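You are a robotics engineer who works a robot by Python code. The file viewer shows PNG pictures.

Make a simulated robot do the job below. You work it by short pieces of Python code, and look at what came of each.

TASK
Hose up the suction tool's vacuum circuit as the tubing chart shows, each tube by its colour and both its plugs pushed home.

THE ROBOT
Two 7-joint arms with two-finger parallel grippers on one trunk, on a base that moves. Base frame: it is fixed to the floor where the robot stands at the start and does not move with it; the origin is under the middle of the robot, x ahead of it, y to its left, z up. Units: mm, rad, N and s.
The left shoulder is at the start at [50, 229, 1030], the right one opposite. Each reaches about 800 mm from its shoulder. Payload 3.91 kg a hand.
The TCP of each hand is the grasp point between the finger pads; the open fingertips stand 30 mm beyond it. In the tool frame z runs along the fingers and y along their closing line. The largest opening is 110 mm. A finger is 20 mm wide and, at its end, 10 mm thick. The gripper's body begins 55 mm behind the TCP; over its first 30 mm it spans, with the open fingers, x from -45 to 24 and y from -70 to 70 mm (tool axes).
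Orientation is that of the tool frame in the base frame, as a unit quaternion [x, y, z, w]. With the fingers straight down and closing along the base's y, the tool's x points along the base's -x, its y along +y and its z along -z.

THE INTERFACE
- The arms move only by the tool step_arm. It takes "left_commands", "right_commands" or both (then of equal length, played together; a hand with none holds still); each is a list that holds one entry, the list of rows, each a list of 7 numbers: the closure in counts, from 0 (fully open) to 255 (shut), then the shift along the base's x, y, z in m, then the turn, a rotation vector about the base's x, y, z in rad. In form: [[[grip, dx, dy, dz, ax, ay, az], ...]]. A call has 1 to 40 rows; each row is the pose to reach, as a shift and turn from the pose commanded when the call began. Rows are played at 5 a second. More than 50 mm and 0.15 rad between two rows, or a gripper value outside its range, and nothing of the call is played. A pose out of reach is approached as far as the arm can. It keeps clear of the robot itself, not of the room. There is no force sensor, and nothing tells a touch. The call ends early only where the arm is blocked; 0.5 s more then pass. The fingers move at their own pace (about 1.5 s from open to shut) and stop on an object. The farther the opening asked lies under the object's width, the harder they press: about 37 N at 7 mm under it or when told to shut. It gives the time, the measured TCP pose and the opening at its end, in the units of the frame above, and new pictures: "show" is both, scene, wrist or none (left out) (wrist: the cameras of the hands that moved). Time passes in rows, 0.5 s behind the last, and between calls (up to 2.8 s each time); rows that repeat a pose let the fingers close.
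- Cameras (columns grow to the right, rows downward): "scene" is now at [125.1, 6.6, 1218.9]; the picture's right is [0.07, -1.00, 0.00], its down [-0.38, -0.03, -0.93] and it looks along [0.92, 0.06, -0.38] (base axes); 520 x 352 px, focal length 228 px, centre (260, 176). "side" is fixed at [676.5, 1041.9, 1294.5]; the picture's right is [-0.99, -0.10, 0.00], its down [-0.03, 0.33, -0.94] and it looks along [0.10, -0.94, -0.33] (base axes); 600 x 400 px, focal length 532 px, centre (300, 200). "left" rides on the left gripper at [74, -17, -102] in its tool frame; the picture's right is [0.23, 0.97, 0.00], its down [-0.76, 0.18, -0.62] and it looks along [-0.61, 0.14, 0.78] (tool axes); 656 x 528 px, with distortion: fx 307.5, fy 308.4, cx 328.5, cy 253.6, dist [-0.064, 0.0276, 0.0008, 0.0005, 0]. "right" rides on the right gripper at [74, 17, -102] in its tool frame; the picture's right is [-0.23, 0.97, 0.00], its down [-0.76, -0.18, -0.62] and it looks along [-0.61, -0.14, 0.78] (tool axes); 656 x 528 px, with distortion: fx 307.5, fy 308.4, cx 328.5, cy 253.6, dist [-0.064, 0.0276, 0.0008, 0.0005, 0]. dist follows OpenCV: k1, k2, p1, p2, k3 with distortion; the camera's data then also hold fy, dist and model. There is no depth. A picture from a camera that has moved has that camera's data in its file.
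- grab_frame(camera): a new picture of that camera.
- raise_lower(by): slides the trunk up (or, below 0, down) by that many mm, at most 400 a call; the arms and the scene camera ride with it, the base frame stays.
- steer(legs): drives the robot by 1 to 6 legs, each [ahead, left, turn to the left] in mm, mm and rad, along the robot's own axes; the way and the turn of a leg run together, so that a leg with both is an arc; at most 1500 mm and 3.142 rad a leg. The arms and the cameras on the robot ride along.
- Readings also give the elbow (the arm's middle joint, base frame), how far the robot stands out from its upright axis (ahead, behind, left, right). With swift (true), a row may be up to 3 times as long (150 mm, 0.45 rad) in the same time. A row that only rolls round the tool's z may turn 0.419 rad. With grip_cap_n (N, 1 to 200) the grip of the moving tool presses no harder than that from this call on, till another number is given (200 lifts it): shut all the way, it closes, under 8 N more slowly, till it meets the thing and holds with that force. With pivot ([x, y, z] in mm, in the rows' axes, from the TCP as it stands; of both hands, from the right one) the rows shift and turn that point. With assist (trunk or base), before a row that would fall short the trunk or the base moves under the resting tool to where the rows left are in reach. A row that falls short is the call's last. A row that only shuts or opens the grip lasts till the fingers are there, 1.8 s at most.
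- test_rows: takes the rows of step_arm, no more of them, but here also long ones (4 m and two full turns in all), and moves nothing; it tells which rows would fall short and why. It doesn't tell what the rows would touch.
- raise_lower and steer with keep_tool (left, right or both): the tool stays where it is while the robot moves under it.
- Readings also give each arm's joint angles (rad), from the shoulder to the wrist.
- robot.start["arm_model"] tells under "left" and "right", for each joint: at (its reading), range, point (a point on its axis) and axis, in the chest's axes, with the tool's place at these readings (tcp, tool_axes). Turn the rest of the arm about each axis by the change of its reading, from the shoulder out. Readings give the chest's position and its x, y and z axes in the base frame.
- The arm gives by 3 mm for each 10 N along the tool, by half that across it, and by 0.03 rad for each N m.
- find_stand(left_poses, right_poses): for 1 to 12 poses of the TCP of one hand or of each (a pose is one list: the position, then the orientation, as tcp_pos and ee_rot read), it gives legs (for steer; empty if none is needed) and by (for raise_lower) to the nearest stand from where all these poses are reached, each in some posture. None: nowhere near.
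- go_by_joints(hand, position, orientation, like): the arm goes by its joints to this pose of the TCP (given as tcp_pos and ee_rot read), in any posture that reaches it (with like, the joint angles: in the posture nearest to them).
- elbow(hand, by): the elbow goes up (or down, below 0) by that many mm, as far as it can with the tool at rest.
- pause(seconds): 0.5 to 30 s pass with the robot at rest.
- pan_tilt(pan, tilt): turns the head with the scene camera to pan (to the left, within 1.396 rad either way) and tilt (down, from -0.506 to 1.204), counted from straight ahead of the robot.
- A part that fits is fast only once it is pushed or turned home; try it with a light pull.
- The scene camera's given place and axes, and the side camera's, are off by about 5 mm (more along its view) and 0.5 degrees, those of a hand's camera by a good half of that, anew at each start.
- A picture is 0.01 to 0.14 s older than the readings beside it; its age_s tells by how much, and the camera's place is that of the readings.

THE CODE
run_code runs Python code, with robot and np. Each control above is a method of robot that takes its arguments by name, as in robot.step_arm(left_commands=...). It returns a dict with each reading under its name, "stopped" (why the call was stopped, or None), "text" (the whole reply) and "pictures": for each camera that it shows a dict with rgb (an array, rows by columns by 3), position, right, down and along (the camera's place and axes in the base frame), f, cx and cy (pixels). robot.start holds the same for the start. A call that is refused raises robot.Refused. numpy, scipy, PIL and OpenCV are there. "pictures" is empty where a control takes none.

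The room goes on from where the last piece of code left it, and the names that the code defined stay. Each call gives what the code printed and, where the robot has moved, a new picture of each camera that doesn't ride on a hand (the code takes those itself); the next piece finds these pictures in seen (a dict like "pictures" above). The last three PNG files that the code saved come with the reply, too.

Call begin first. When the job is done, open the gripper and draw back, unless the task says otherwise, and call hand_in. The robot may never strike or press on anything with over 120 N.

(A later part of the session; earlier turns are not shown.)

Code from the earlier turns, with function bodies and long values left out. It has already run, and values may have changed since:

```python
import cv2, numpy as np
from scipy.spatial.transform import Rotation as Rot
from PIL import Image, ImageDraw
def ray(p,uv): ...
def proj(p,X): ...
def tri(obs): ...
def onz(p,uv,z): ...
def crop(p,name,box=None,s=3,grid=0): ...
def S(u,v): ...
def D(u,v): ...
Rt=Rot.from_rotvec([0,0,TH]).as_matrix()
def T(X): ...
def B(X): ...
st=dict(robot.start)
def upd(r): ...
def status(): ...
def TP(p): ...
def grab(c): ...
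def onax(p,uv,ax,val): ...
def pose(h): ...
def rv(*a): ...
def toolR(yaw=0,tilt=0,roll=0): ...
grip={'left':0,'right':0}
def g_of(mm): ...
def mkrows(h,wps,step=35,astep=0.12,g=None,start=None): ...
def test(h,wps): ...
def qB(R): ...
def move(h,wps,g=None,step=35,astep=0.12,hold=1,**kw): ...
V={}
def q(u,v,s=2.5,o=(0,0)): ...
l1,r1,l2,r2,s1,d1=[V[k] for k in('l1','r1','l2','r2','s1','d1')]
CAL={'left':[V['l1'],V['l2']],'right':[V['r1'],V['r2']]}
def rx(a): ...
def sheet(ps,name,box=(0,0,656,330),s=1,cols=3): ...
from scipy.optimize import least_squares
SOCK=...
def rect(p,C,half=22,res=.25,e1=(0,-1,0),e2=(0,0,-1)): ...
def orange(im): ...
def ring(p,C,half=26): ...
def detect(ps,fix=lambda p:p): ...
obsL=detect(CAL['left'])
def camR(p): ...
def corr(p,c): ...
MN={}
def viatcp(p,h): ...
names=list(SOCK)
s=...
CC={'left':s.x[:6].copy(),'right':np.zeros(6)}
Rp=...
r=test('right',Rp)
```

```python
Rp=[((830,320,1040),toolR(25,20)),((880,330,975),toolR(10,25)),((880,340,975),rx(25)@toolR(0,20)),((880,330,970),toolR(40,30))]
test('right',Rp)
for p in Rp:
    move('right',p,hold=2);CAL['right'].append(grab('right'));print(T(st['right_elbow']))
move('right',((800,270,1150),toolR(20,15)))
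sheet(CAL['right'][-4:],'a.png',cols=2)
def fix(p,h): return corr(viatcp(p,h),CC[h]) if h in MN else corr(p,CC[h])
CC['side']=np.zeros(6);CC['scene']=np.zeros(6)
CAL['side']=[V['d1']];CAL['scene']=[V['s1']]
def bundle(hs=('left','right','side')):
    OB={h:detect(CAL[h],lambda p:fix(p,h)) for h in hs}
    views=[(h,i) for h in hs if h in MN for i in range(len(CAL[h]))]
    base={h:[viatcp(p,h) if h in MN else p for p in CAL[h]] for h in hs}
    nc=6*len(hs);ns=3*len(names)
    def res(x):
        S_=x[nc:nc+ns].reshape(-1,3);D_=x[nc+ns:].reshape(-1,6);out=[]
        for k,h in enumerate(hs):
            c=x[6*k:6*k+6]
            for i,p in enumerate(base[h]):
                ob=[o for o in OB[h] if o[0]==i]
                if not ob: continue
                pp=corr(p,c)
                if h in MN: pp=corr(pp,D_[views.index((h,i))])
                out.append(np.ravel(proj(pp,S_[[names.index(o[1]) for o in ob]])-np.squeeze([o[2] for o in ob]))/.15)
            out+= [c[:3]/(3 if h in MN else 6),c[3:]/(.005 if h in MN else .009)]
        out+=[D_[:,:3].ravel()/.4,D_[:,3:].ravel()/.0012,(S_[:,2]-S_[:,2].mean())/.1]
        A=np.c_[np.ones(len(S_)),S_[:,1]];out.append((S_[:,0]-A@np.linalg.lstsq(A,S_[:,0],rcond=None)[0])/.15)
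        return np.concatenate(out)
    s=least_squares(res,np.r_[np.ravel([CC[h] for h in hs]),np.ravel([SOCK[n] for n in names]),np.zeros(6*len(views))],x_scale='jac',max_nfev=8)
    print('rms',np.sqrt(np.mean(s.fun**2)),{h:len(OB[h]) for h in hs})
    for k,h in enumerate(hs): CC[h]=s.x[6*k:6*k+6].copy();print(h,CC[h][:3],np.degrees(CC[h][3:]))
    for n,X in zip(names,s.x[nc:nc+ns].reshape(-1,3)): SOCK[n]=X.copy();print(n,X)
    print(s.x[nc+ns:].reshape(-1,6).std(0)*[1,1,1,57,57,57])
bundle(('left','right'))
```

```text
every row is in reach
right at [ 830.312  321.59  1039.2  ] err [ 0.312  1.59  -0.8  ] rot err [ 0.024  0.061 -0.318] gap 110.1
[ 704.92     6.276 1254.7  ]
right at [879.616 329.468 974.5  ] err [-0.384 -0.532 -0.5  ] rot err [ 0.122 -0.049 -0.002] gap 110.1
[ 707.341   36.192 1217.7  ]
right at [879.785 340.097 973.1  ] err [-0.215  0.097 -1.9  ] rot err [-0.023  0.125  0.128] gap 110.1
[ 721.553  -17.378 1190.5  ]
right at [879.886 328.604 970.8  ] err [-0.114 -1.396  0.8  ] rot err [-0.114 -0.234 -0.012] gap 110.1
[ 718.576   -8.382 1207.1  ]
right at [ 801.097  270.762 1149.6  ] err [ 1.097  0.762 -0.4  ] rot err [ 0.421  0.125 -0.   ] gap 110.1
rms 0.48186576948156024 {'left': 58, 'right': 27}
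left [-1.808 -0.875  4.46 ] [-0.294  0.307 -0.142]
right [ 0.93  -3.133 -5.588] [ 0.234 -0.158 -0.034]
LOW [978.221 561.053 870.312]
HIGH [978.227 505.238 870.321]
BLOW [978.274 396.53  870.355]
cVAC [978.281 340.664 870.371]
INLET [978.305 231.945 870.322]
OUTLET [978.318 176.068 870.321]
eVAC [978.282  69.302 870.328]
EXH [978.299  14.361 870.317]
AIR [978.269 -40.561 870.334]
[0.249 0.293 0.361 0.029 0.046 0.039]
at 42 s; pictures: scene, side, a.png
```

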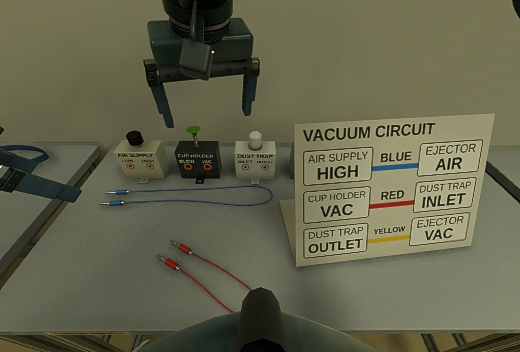

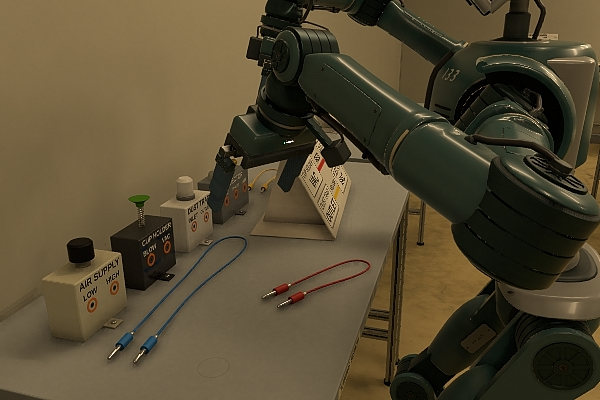

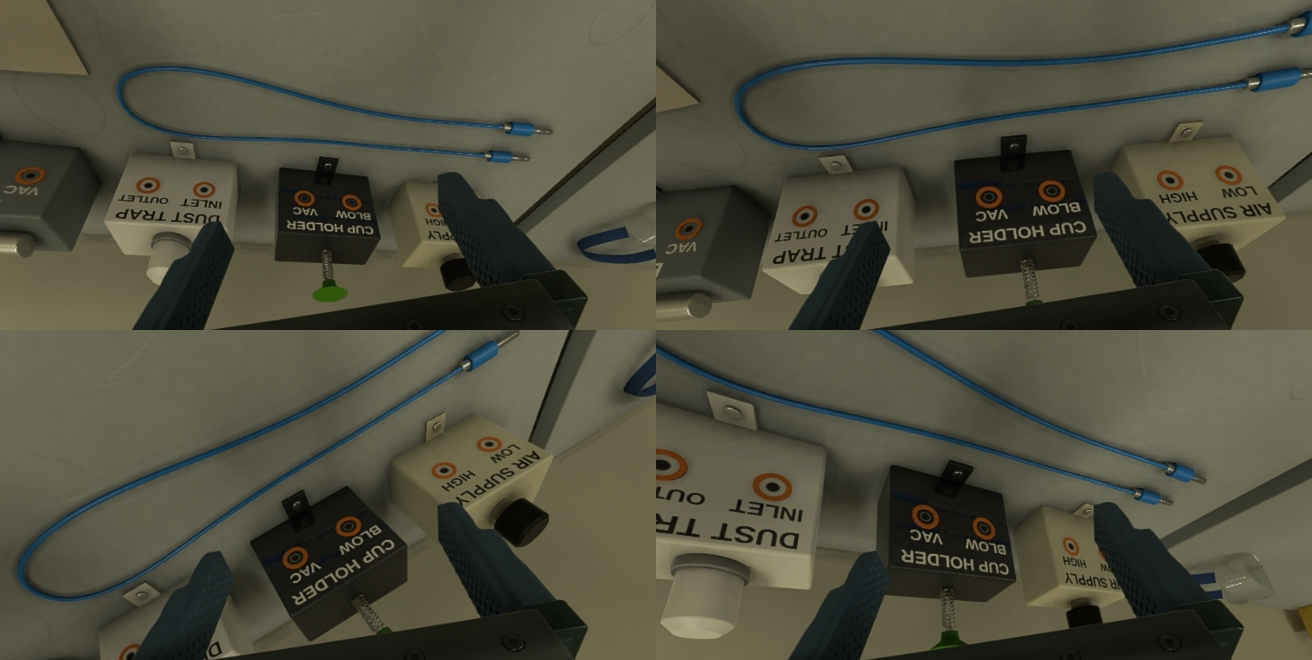

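```python
L=[fix(p,'left') for p in CAL['left']];Rr=[fix(p,'right') for p in CAL['right']]
l1,l2,r1,r2=L[0],L[1],Rr[0],Rr[1]
TL=tri([(r1,q(648,351,1.5)),(l1,q(664,736,5)),(Rr[2],(354,118)),(Rr[3],(779-656,209))]);print('chart TL',TL)
print('chart TR',onz(r2,q(396,377),TL[0][2]))
PB=tri([(l2,q(635,296)),(l1,q(1035,595,5)),(Rr[4],(87,74)),(Rr[5],(700-656,103)),(L[9],(794-656,734-660))]);print('plate back L',PB)
print('chart BL',onz(r1,q(568,123,1.5),PB[0][2]+4),'BR',onz(r1,q(266,246,1.5),PB[0][2]+4))
print('gusset',tri([(l2,q(530,353)),(l1,q(812,548,5)),(L[9],(711-656,748-660))]))
print('box bottom corner',onax(L[3],q(974,372),0,979),onax(L[3],q(1244,437),0,979),onax(L[3],q(510,265),0,979),'top',onax(L[3],q(797,593),0,979))
print('blue tip',tri([(L[2],q(1080,203,2)),(L[3],q(1626,274)),(Rr[4],(552,132))]))
print('blue tip2',tri([(L[2],q(1031,264,2)),(L[3],q(1478,369)),(Rr[4],(529,159))]))
im,a=rect(L[3],(905,580,829),60,.1,(0,1,0),(1,0,0));Image.fromarray(im).save('a.png')
# side camera
ob=[('LOW',(277,913)),('HIGH',(344,862)),('BLOW',(454,777)),('cVAC',(502,741)),('INLET',(583,679)),('OUTLET',(619,650)),('eVAC',(680,603)),('EXH',(708,580)),('AIR',(733,561))]
PX=[(SOCK[n],D(*uv)) for n,uv in ob]+[(TL[0],q(243,270,7,(230,80))),(PB[0],q(141,1083,7,(230,80)))]
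s=least_squares(lambda c:np.r_[np.concatenate([(proj(corr(d1,c),X)-uv)/.4 for X,uv in PX]),c[:3]/6,c[3:]/.009],np.zeros(6),x_scale='jac');CC['side']=s.x;print(s.x[:3],np.degrees(s.x[3:]),s.fun)
```

```text
chart TL (array([ 855.381,  130.675, 1081.049]), [2.8, 0.6, 2.8, 0.9])
chart TR [ 904.997 -287.421 1081.049]
plate back L (array([895.119, 136.044, 822.741]), [1.0, 1.4, 0.7, 1.6, 0.3])
chart BL [706.744 111.605 826.741] BR [ 754.457 -305.005  826.741]
gusset (array([893.741,  53.506, 824.381]), [0.8, 0.7, 0.1])
box bottom corner [979.    477.811 822.943] [979.    588.934 821.838] [979.    313.986 822.634] top [979.    425.884 918.637]
blue tip (array([875.395, 620.255, 824.931]), [0.2, 0.6, 0.7])
blue tip2 (array([914.093, 620.682, 826.949]), [0.5, 0.4, 0.9])
[-5.961  6.57  10.477] [-0.259  0.052  0.121] [ 0.134  0.568  0.007  0.093 -0.132  0.257 -0.046 -0.674 -0.07  -0.987  0.129 -0.113  0.266 -0.216  0.177  1.028  0.91   0.241 -0.347  1.226 -1.027
 -1.425 -0.994  1.095  1.746 -0.503  0.101  0.235]
at 42 s; pictures: a.png
```

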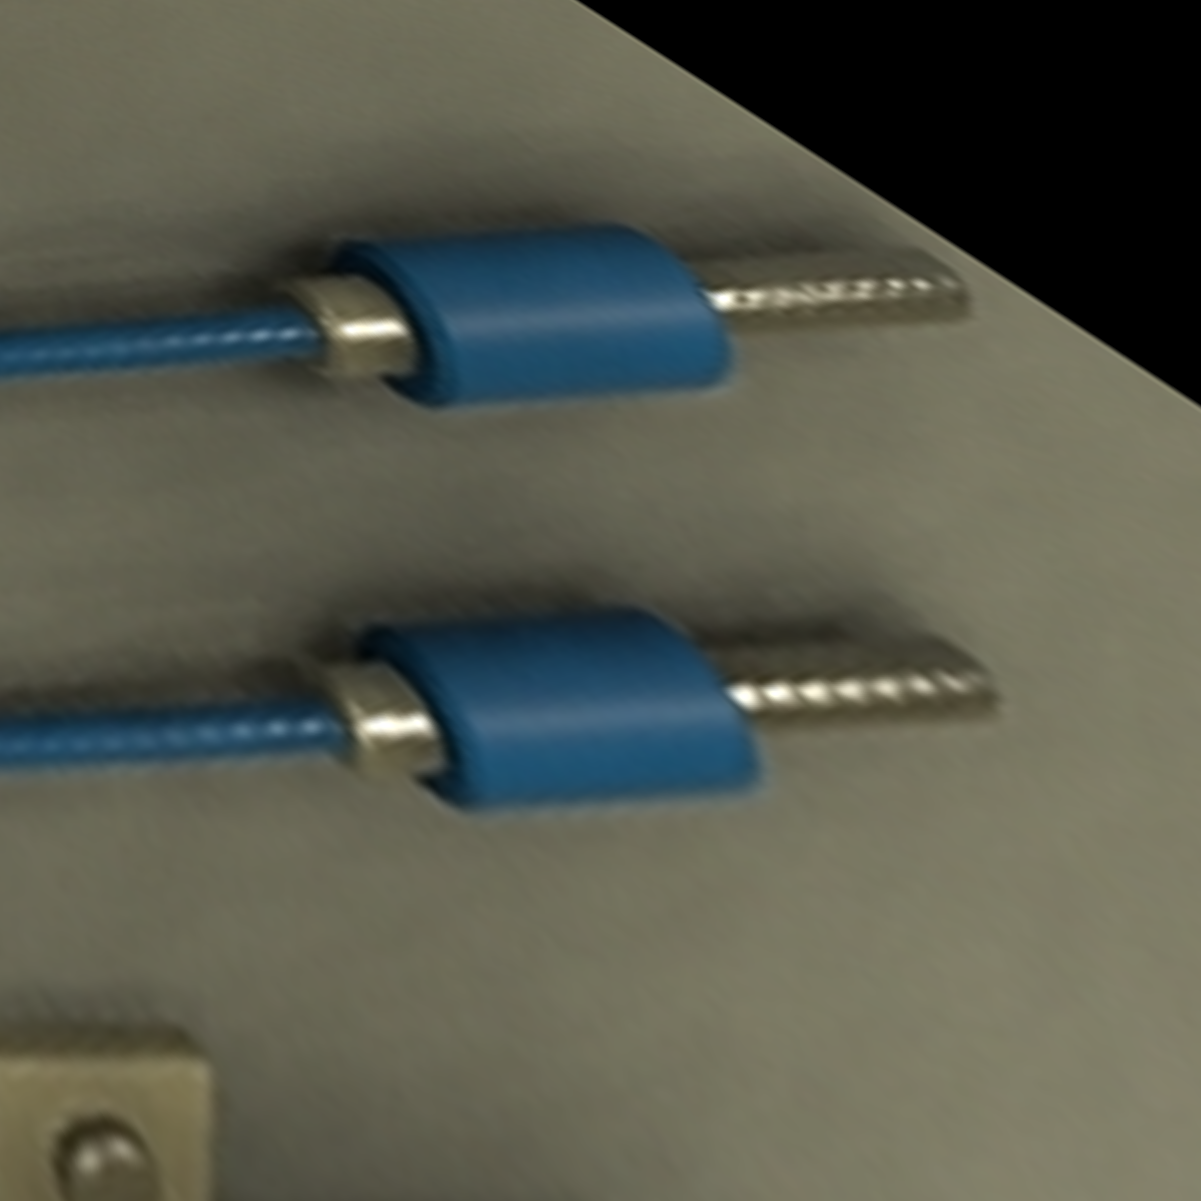

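```python
CH0=dict(TL=np.array([855.4,130.7,1081]),TR=np.array([905,-287.4,1081]),BL=np.array([706.7,111.6,826.7]),BR=np.array([754.5,-305,826.7]))
top=(CH0['TL']+CH0['TR'])/2
for roll in(90,-90):
    Rg=toolR(6.7,-30,roll);dn=Rg[:,2]
    print(roll,Rg.T,top+dn*5)
    test('right',[((850,100,1220),toolR(10,0,roll/2)),(top-dn*80,Rg),(top+dn*5,Rg),(top+dn*5+[-100,-180,10],Rg)])
    print(robot.find_stand(right_poses=[[*map(float,B(X)),*qB(Rg)] for X in(top-dn*70,top+dn*5,top+dn*5+[-100,-180,10])])['text'])
status()
```

```text
90 [[-0.117  0.993  0.   ]
 [ 0.86   0.101 -0.5  ]
 [-0.497 -0.058 -0.866]] [ 877.717  -78.642 1076.67 ]
right hand would fall short: row 7, 8, 9 (row 7: joint 3, 6 at its end (1 is at the shoulder); short by 4.0 mm and 0.017 rad; another posture of the arm reaches the last pose; with assist the robot looks for a place from which the rows are in reach)
legs: [[0.0, 0.0, 0.524]]
by: 0.0
-90 [[ 0.117 -0.993  0.   ]
 [-0.86  -0.101  0.5  ]
 [-0.497 -0.058 -0.866]] [ 877.717  -78.642 1076.67 ]
right hand would fall short: row 3, 4, 5, 6, 7, 8, 9, 10, 11 (row 3: joint 6, 7 at its end (1 is at the shoulder); short by 14.0 mm and 0.052 rad; another posture of the arm reaches the last pose; with assist the robot looks for a place from which the rows are in reach)
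legs: [[0.0, 0.0, 0.524]]
by: 0.0
t 42.2 base(table) [368.072 195.631] -0.01 chest z 1147.8 out [472.0, 295.0, 602.0, 295.0]
left tcp [ 720.367  517.678 1077.9  ] gap 110.0 elbow [ 412.125  737.467 1138.6  ] q [2.164, 1.672, -1.745, 2.337, -1.415, 1.396, -2.95]
right tcp [ 801.097  270.762 1149.6  ] gap 110.1 elbow [ 677.721  -37.129 1313.3  ] q [2.133, 0.073, -1.646, 1.461, -1.23, 1.463, -2.114]
at 42 s; pictures: scene, side
```

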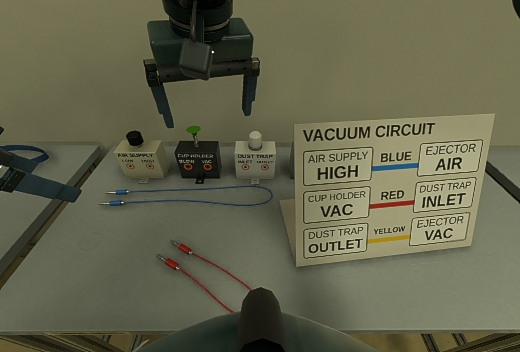

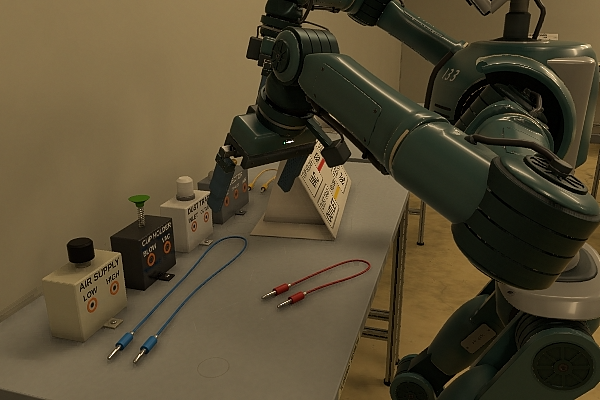

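```python
AM=robot.start['arm_model']
def fk(h,qq):
    m=AM[h];R=np.eye(3);t=np.zeros(3);pts=[];axs=[]
    for i in range(7):
        a=np.array(m['axis'][i]);a/=np.linalg.norm(a);p=np.array(m['point'][i])
        pts.append(R@p+t);axs.append(R@a)
        Ri=rv(*(a*(qq[i]-m['at'][i])));t=R@(p-Ri@p)+t;R=R@Ri
    return R@np.array(m['tcp'])+t,R@np.array(m['tool_axes']).T,np.array(pts),np.array(axs)
def chest(): return T(st['chest position']),Rt.T@np.array(st['chest axes']).T
def fkT(h,qq,ch=None):
    c,Rc=ch or chest();p,R,pts,axs=fk(h,qq);return c+Rc@p,Rc@R,c+pts@Rc.T
def ik(h,p,R,q0=None,ch=None,w=2):
    c,Rc=ch or chest();p=Rc.T@(np.array(p,float)-c);R=Rc.T@R
    q0=np.array(st[h+'_joint angles'] if q0 is None else q0);rg=np.array(AM[h]['range']);lo,hi=rg[:,0]+.03,rg[:,1]-.03
    def res(x):
        a,b,_,_=fk(h,x);return np.r_[a-p,300*Rot.from_matrix(b@R.T).as_rotvec(),w*(x-q0)]
    s=least_squares(res,np.clip(q0,lo+1e-3,hi-1e-3),bounds=(lo,hi));return s.x,np.linalg.norm(s.fun[:6])
for h in('left','right'):
    a,b,c=fkT(h,st[h+'_joint angles']);print(a-pose(h)[0],np.degrees(Rot.from_matrix(b@pose(h)[1].T).as_rotvec()),c[3]-T(st[h+'_elbow']))
upd(robot.raise_lower(by=110))
status()
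sd=fix(grab('side'),'side');crop(sd,'a.png',(300,100,600,400),3,20)
for roll in(90,):
    Rg=toolR(6.7,-30,roll);dn=Rg[:,2]
    test('right',[((850,100,1240),toolR(10,0,roll/2)),(top-dn*80,Rg),(top+dn*5,Rg),(top+dn*5+[-100,-180,10],Rg)])
```

```text
[-0.232  0.203 -0.517] [-0.103  0.112 -0.066] [ 2.178 -0.681 -0.271]
[ 0.626  0.068 -0.4  ] [-0.121  0.055 -0.037] [ 1.096  0.438 -1.213]
t 44.1 base(table) [368.072 195.631] -0.01 chest z 1260.0 out [472.0, 295.0, 602.0, 295.0]
left tcp [ 719.549  518.741 1186.9  ] gap 110.0 elbow [ 416.561  738.23  1247.   ] q [2.197, 1.674, -1.784, 2.339, -1.422, 1.396, -2.95]
right tcp [ 801.475  271.956 1259.2  ] gap 110.1 elbow [ 677.178  -35.91  1429.2  ] q [2.138, 0.072, -1.656, 1.464, -1.223, 1.452, -2.114]
every row is in reach
at 44 s; pictures: scene, side, a.png
```

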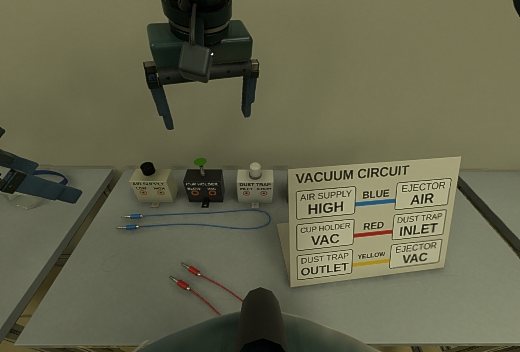

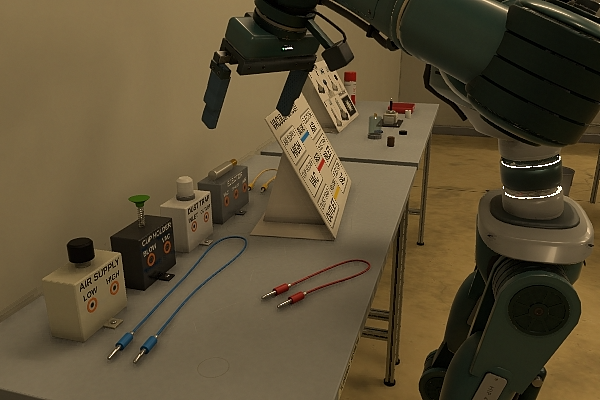

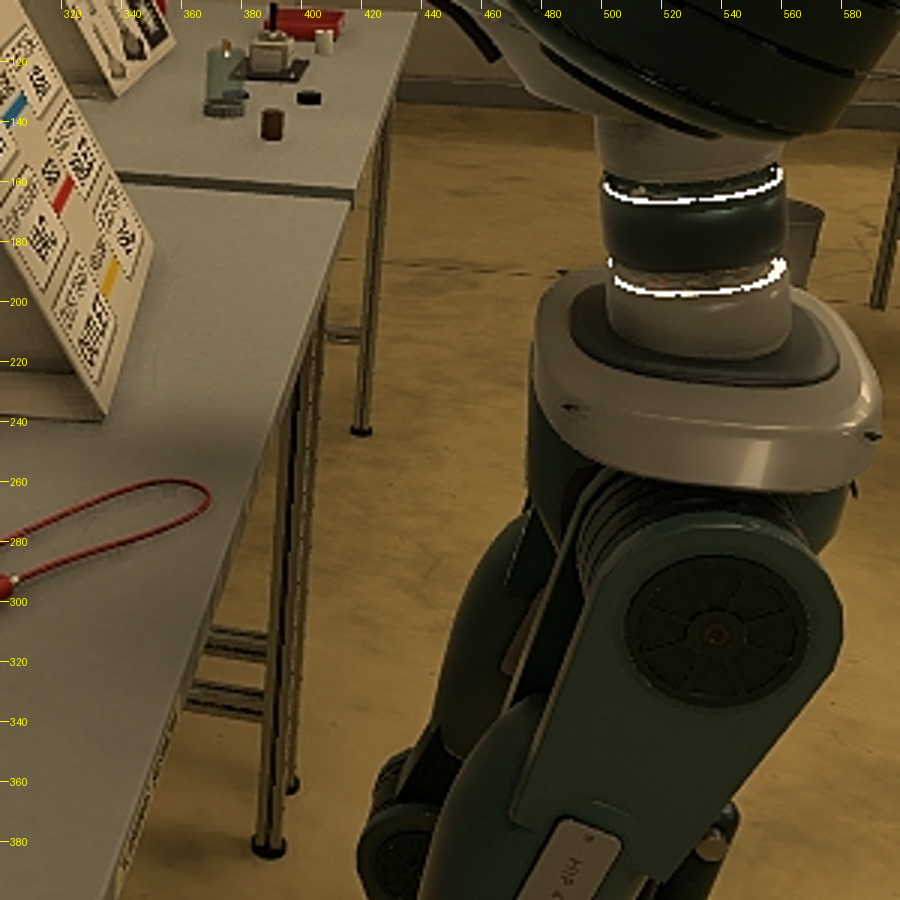

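```python
Rg=toolR(6.7,-30,90);dn=Rg[:,2]
move('right',[((850,100,1240),toolR(10,0,45)),(top-dn*80,Rg)],g=g_of(50),hold=2)
status()
def G(c): 
    p=grab(c);return fix(p,c)
def overlay(p,pts,name,box=None,s=2,lines=(),grid=0):
    im=crop(p,None,box,s,grid);d=ImageDraw.Draw(im);b=np.array(box[:2] if box else (0,0)).astype(int)
    for X in pts:
        x,y=(proj(p,X)-b+.5)*s;d.ellipse([x-3,y-3,x+3,y+3],outline=(255,0,255))
    for ln in lines:
        uv=(proj(p,np.array(ln))-b+.5)*s;d.line([tuple(x) for x in uv],fill=(0,255,0))
    if name: im.save(name)
    return im
pr=G('right');overlay(pr,[top],'a.png',lines=[np.linspace(top+(CH0['TL']-top)*.1,CH0['TR'],30)],s=1.5)
sd=G('side');overlay(sd,list(CH0.values()),'b.png',(200,0,400,260),4)
```

```text
right at [ 917.078  -74.425 1149.3  ] err [-2.849 -0.742 -0.982] rot err [-0.115  0.261 -0.015] gap 50.5
t 48.3 base(table) [368.072 195.631] -0.01 chest z 1261.0 out [699.0, 295.0, 602.0, 349.0]
left tcp [ 719.606  518.446 1187.7  ] gap 110.0 elbow [ 412.402  733.955 1248.2  ] q [2.196, 1.677, -1.787, 2.34, -1.426, 1.391, -2.951]
right tcp [ 917.078  -74.425 1149.3  ] gap 50.5 elbow [ 712.513  -89.133 1324.7  ] q [1.824, 0.222, -2.327, 0.494, -0.831, 2.018, -1.552]
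at 48 s; pictures: scene, side, a.png, b.png
```

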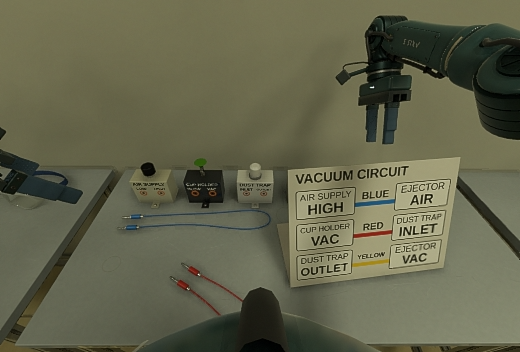

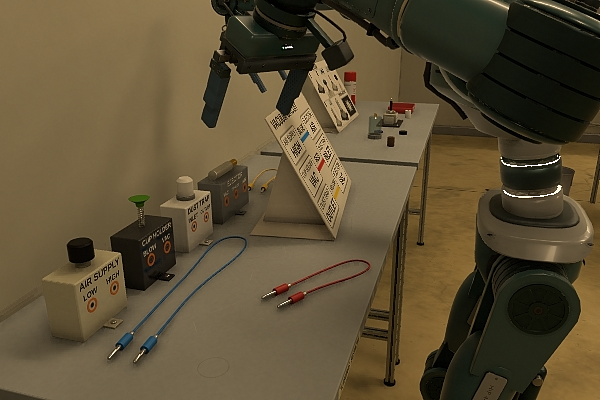

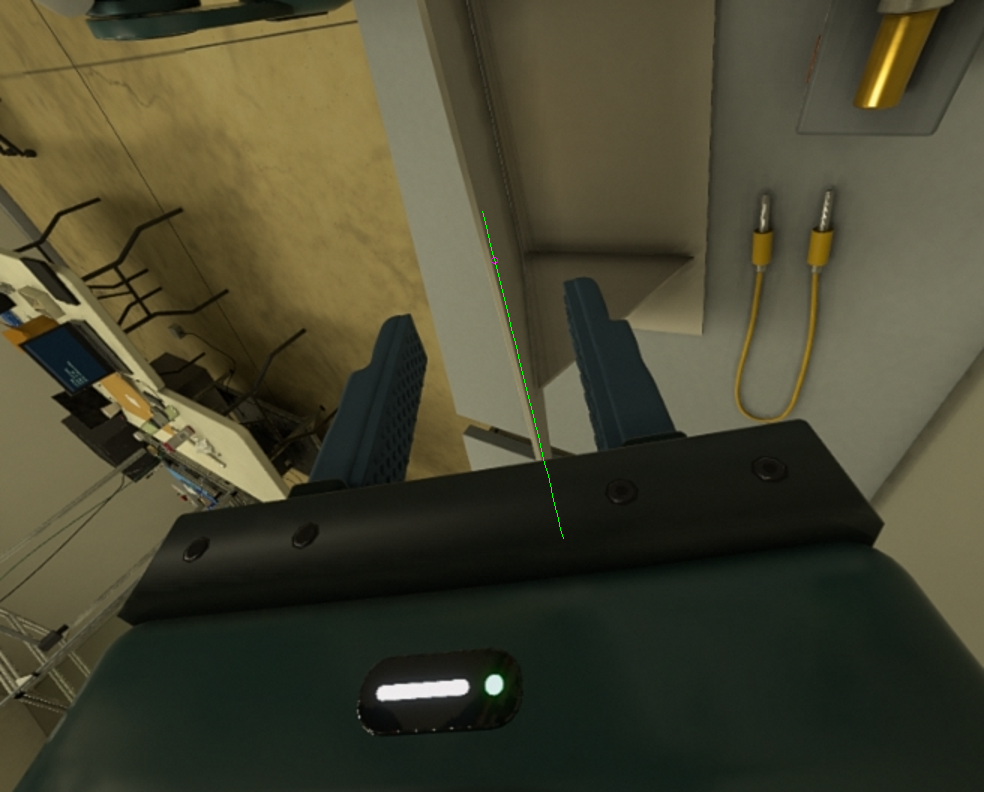

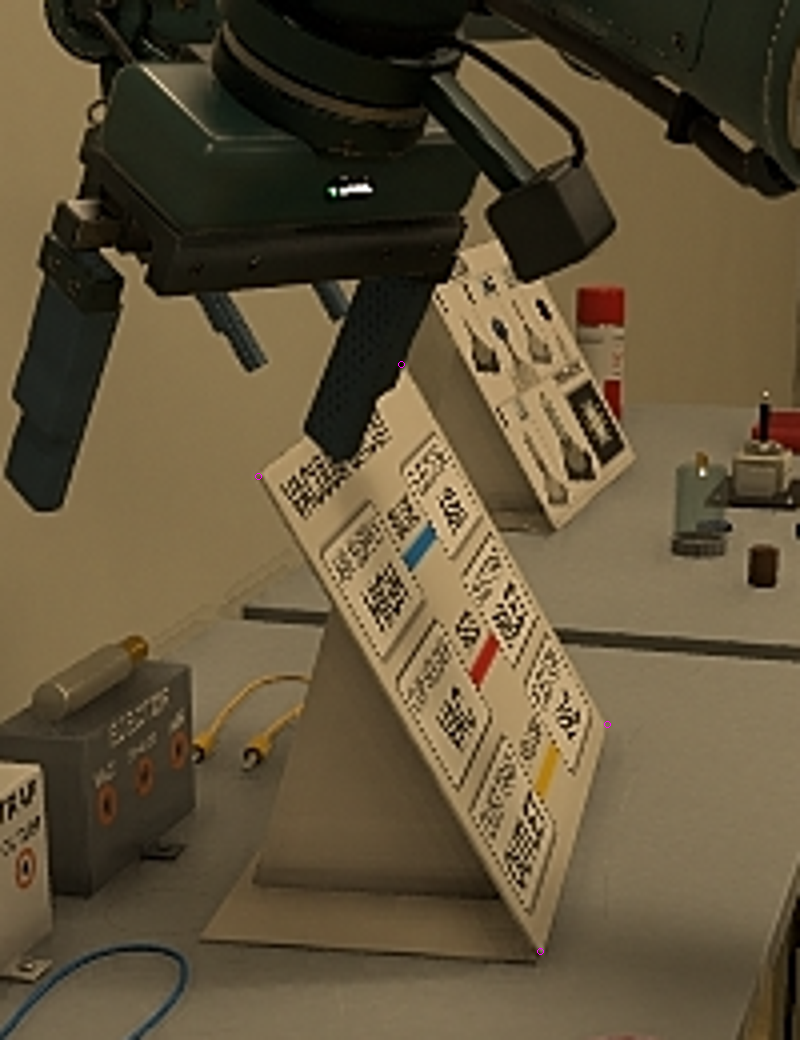

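```python
Gc=top+dn*5-Rg[:,1]*1.5
move('right',(Gc-dn*45,Rg),step=15,hold=2)
move('right',(Gc,Rg),step=15,hold=2,g=g_of(30))
pr=G('right');
tp,tR=pose('right')
overlay(pr,[top],'a.png',(150,0,500,330),lines=[np.linspace(top+(CH0['TL']-top)*.2,CH0['TR'],30)],s=3,grid=20)
status()
```

```text
right at [ 900.656  -75.894 1118.7  ] err [1.882 0.274 2.309] rot err [-0.245  0.082  0.026] gap 50.5
right at [ 878.629  -76.316 1078.4  ] err [2.203 2.477 0.98 ] rot err [ 0.332  0.072 -0.041] gap 30.3
t 50.8 base(table) [368.072 195.631] -0.01 chest z 1262.1 out [663.0, 295.0, 602.0, 416.0]
left tcp [ 719.647  518.76  1187.4  ] gap 110.0 elbow [ 411.524  734.802 1250.1  ] q [2.194, 1.677, -1.787, 2.342, -1.428, 1.389, -2.951]
right tcp [ 878.629  -76.316 1078.4  ] gap 30.3 elbow [ 695.363 -151.16  1320.2  ] q [1.833, 0.431, -2.271, 0.963, -0.894, 1.766, -1.349]
at 51 s; pictures: scene, side, a.png
```

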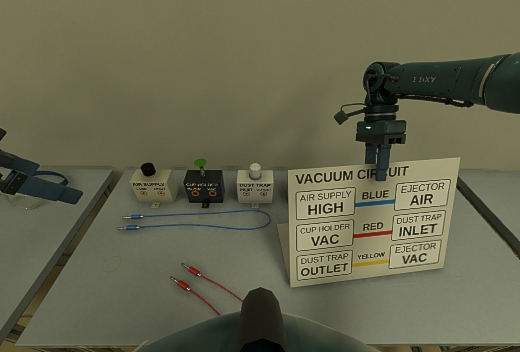

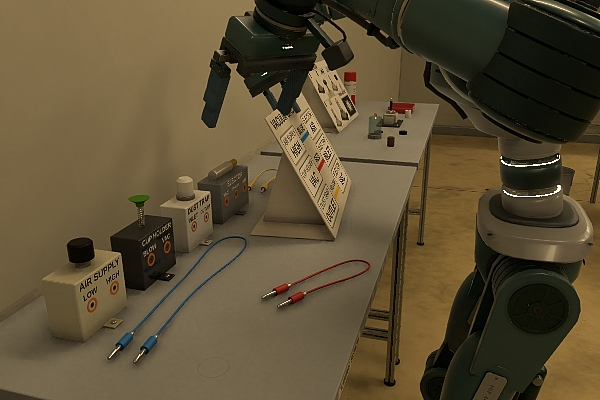

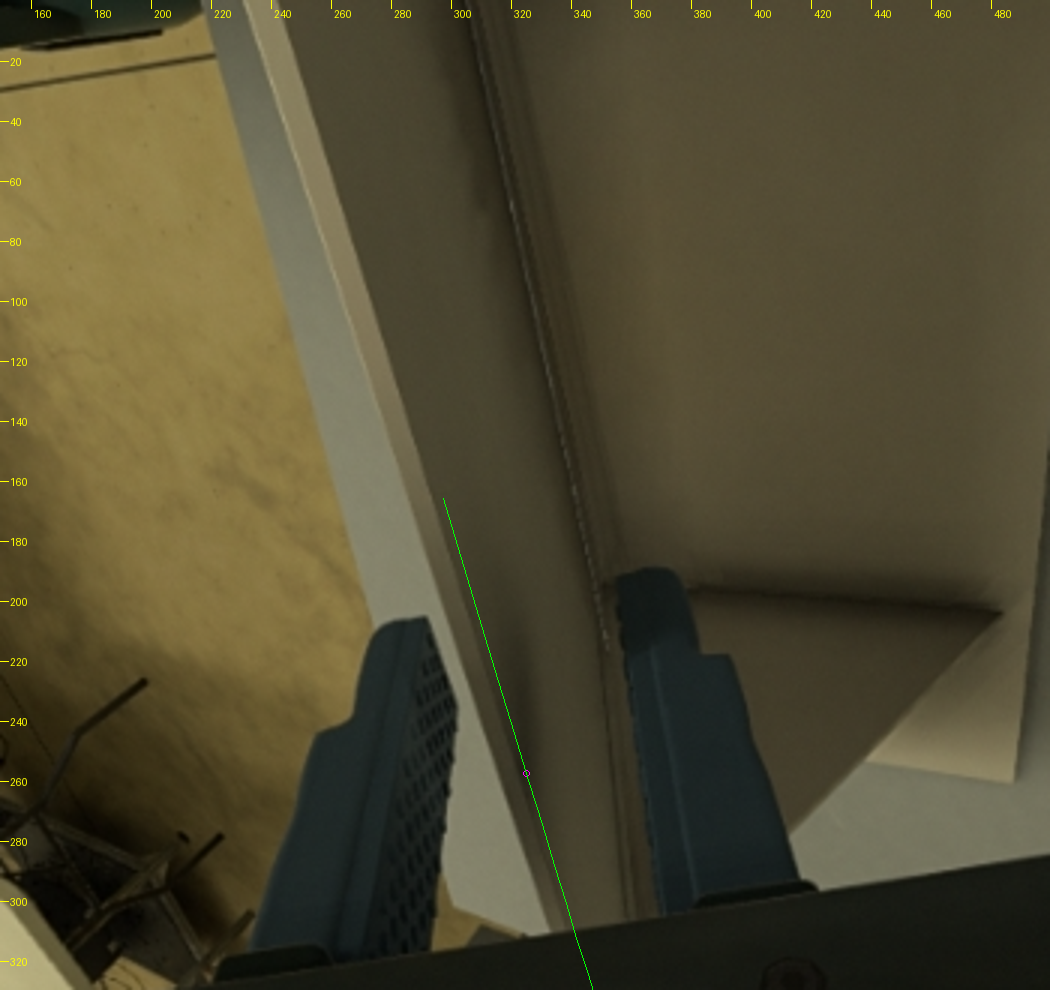

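```python
def rel(h,d=(0,0,0),w=(0,0,0),n=1,hold=1,g=None,quiet=False,**kw):
    if g is not None: grip[h]=g
    d=np.array(d,float);w=np.radians(np.array(w,float))
    rows=[[float(x) for x in[grip[h],*(B(d*i/n)/1000),*B(w*i/n)]] for i in range(1,n+1)]
    rows+=[rows[-1]]*hold
    p0,R0=pose(h)
    r=upd(robot.step_arm(**{h+'_commands':[rows]},**kw))
    p,R=pose(h)
    if not quiet: print(h,'at',p,'moved',p-p0,'turned',np.degrees(Rot.from_matrix(R@R0.T).as_rotvec()),'gap',st[h+'_finger_gap'])
    return r
rel('right',-3*Rg[:,1])
rel('right',g=255,hold=3)
A0=G('right');S0=G('side');CHgrip=pose('right')
rel('right',(-2,0,4),n=3,hold=2)
A1=G('right');S1=G('side')
sheet([A0,A1],'a.png',(150,0,656,330),1.6,2);sheet([S0,S1],'b.png',(230,70,370,260),5,2)
```

```text
right at [ 874.325  -78.276 1077.6  ] moved [-4.305 -1.96  -0.8  ] turned [0. 0. 0.] gap 30.3
right at [ 875.203  -79.123 1076.6  ] moved [ 0.878 -0.848 -1.   ] turned [0. 0. 0.] gap 2.7
right at [ 874.148  -78.412 1080.4  ] moved [-1.056  0.711  3.8  ] turned [ 0.079 -0.505 -0.   ] gap 2.7
at 54 s; pictures: scene, side, a.png, b.png
```

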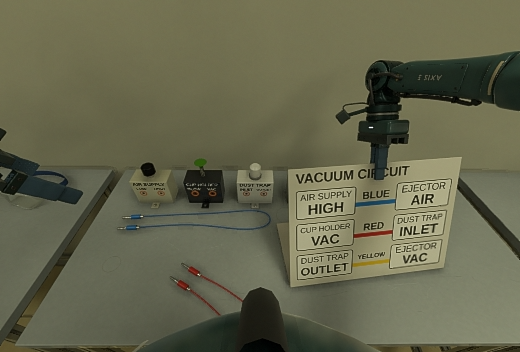

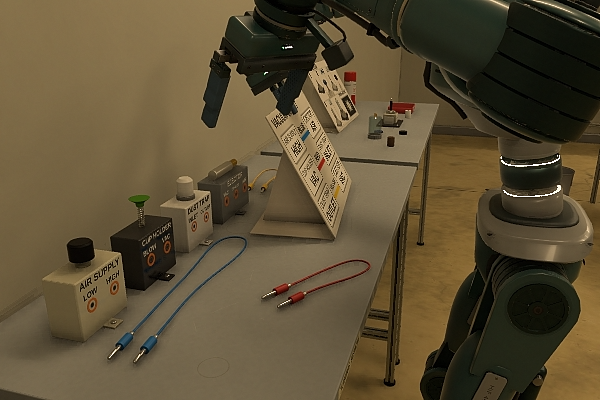

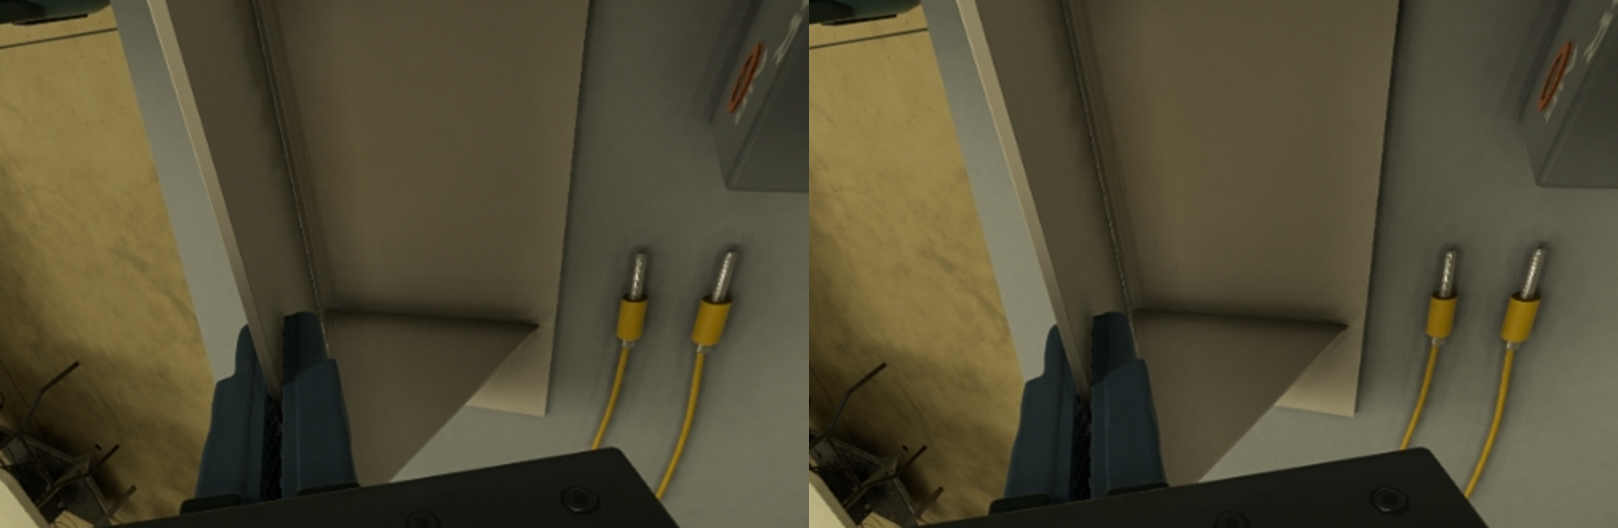

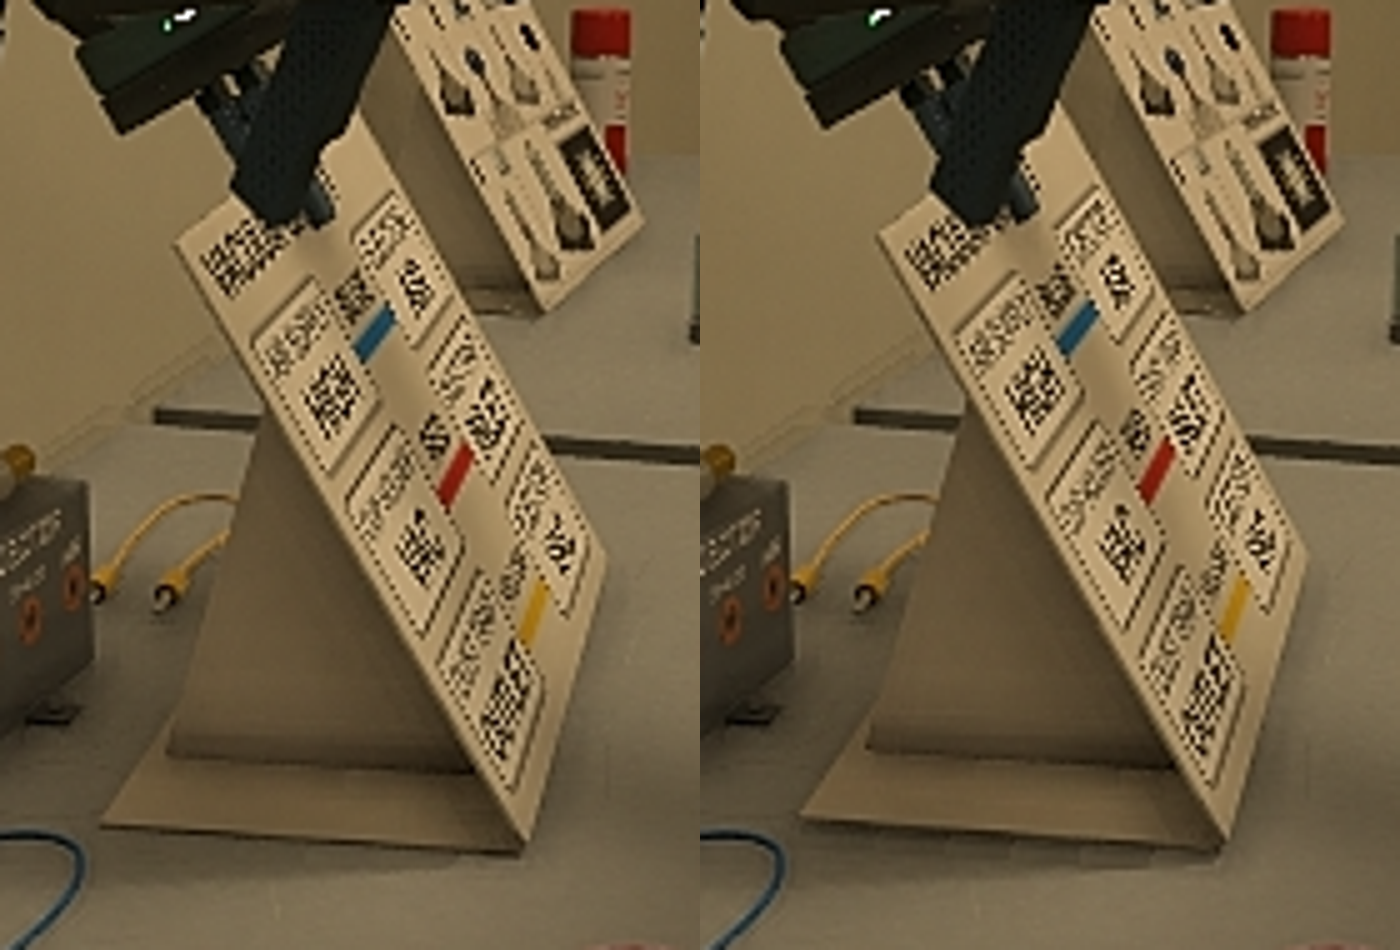

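```python
ZT=821
print('FR',onz(r1,q(35,166,1.5),ZT),'front',onz(r1,q(500,15,1.5),ZT),'FL',onz(l1,q(858,13,1.5),ZT),'BR',onz(r2,q(428,607),ZT),'right edge',onz(r2,q(200,270),ZT),'BL',onz(l1,q(645,396,1.5),ZT))
rel('right',(0,0,18),n=4,hold=3)
A2=G('right');S2=G('side')
sheet([A0,A2],'a.png',(150,0,656,330),1.6,2);sheet([S0,S2],'b.png',(230,70,370,260),5,2)
p,R=pose('right')
test('right',[(p+[-100,-50,0],R),(p+[-115,-200,0],rv(0,0,np.radians(-6.7))@R)])
```

```text
FR [ 590.851 -535.449  821.   ] front [590.547  58.717 821.   ] FL [591.578 702.937 821.   ] BR [1144.128 -536.435  821.   ] right edge [ 864.612 -540.461  821.   ] BL [1139.34   705.765  821.   ]
right at [ 873.264  -78.584 1098.8  ] moved [-0.883 -0.172 18.4  ] turned [-0.007  0.178  0.077] gap 2.7
every row is in reach
at 55 s; pictures: scene, side, a.png, b.png
```

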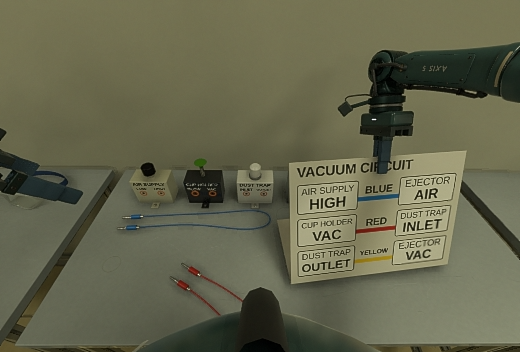

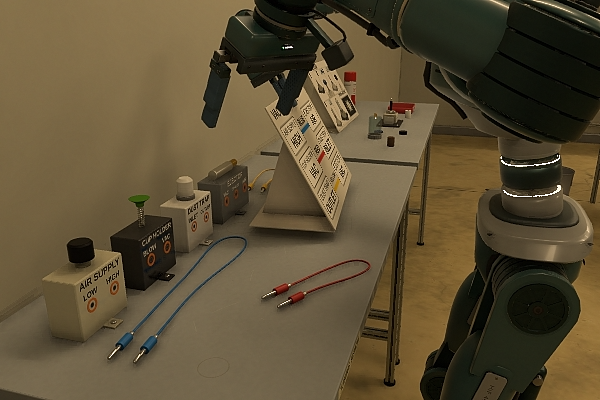

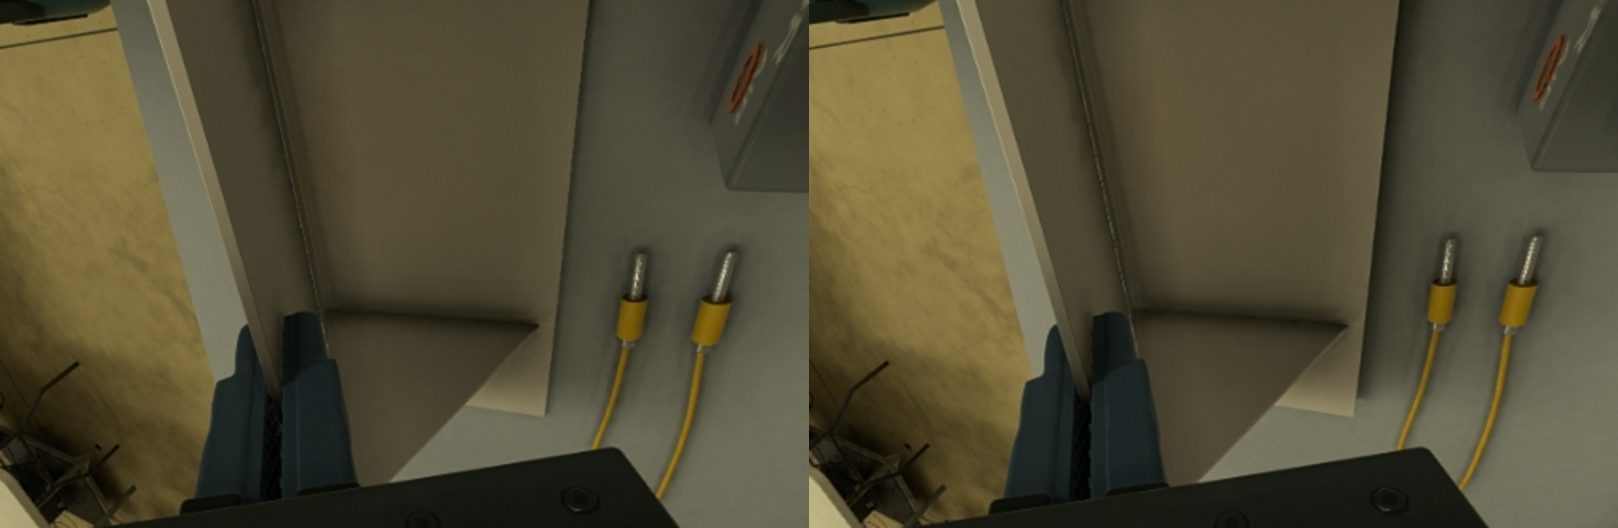

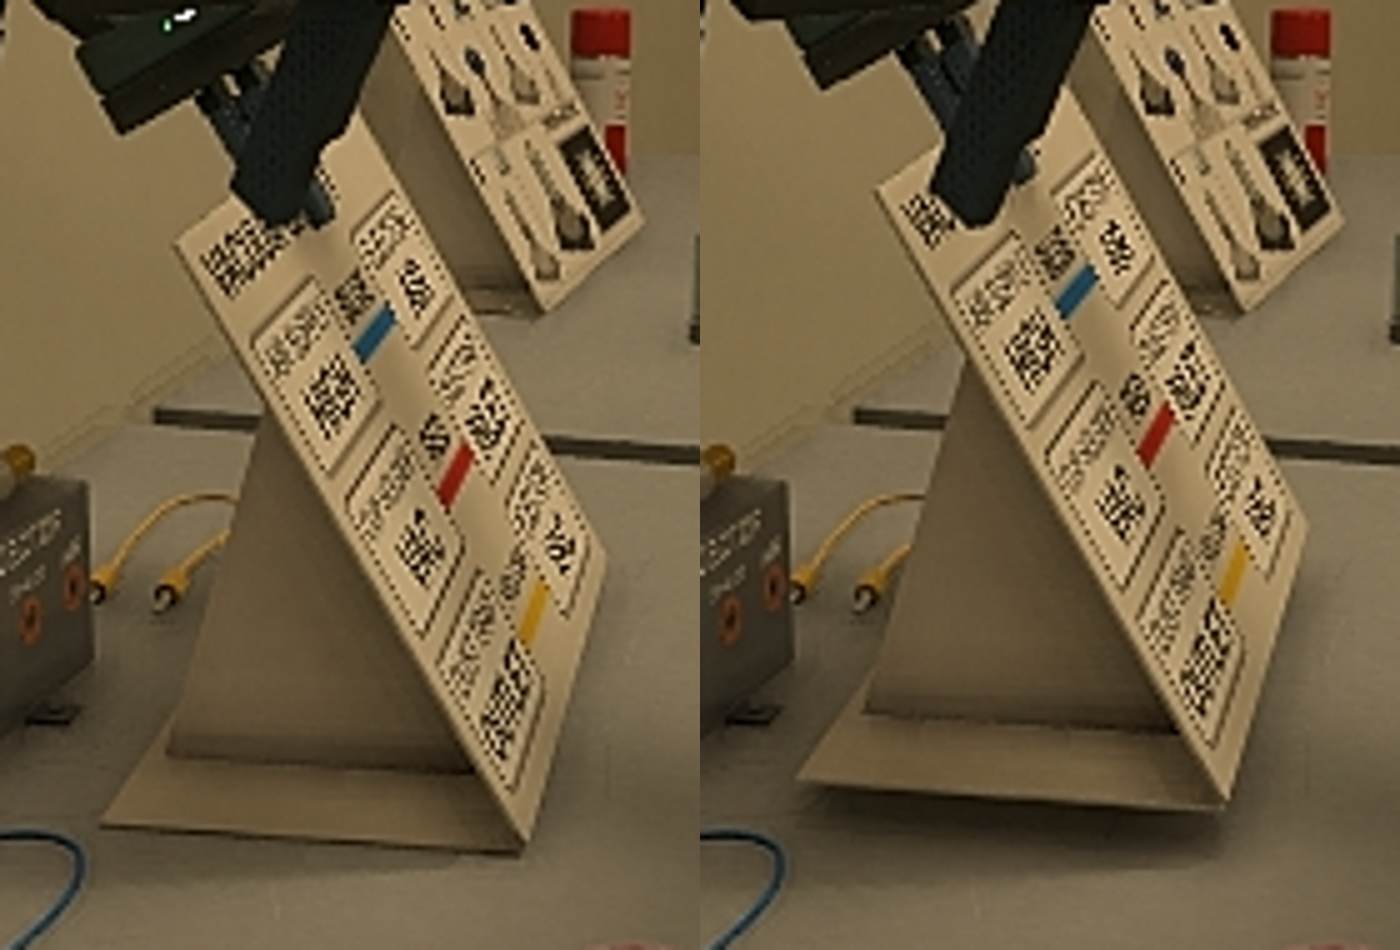

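```python
p,R=pose('right');R2=rv(0,0,np.radians(-6.7))@R
move('right',[(p+[-60,-40,0],R),((752,-305,p[2]),R2)],step=15,hold=2)
p,R=pose('right')
rel('right',(0,0,CHgrip[0][2]+.5-p[2]),n=6,hold=2)
A3=G('right');S3=G('side')
sheet([A0,A3],'a.png',(150,0,656,330),1.6,2);crop(S3,'b.png',(250,70,450,260),5)
status()
```

```text
right at [ 751.282 -306.328 1100.2  ] err [-0.718 -1.328  1.4  ] rot err [0.09  0.155 0.116] gap 2.7
right at [ 752.304 -305.823 1077.3  ] moved [  1.022   0.505 -22.9  ] turned [-0.031  0.312  0.009] gap 2.7
t 61.3 base(table) [368.072 195.631] -0.01 chest z 1261.0 out [533.0, 295.0, 602.0, 564.0]
left tcp [ 719.431  518.82  1187.6  ] gap 110.0 elbow [ 414.557  737.533 1250.9  ] q [2.196, 1.677, -1.787, 2.34, -1.428, 1.391, -2.951]
right tcp [ 752.304 -305.823 1077.3  ] gap 2.7 elbow [ 555.846 -303.057 1315.9  ] q [2.016, 1.107, -2.316, 1.285, -1.244, 1.831, -1.518]
at 61 s; pictures: scene, side, a.png, b.png
```

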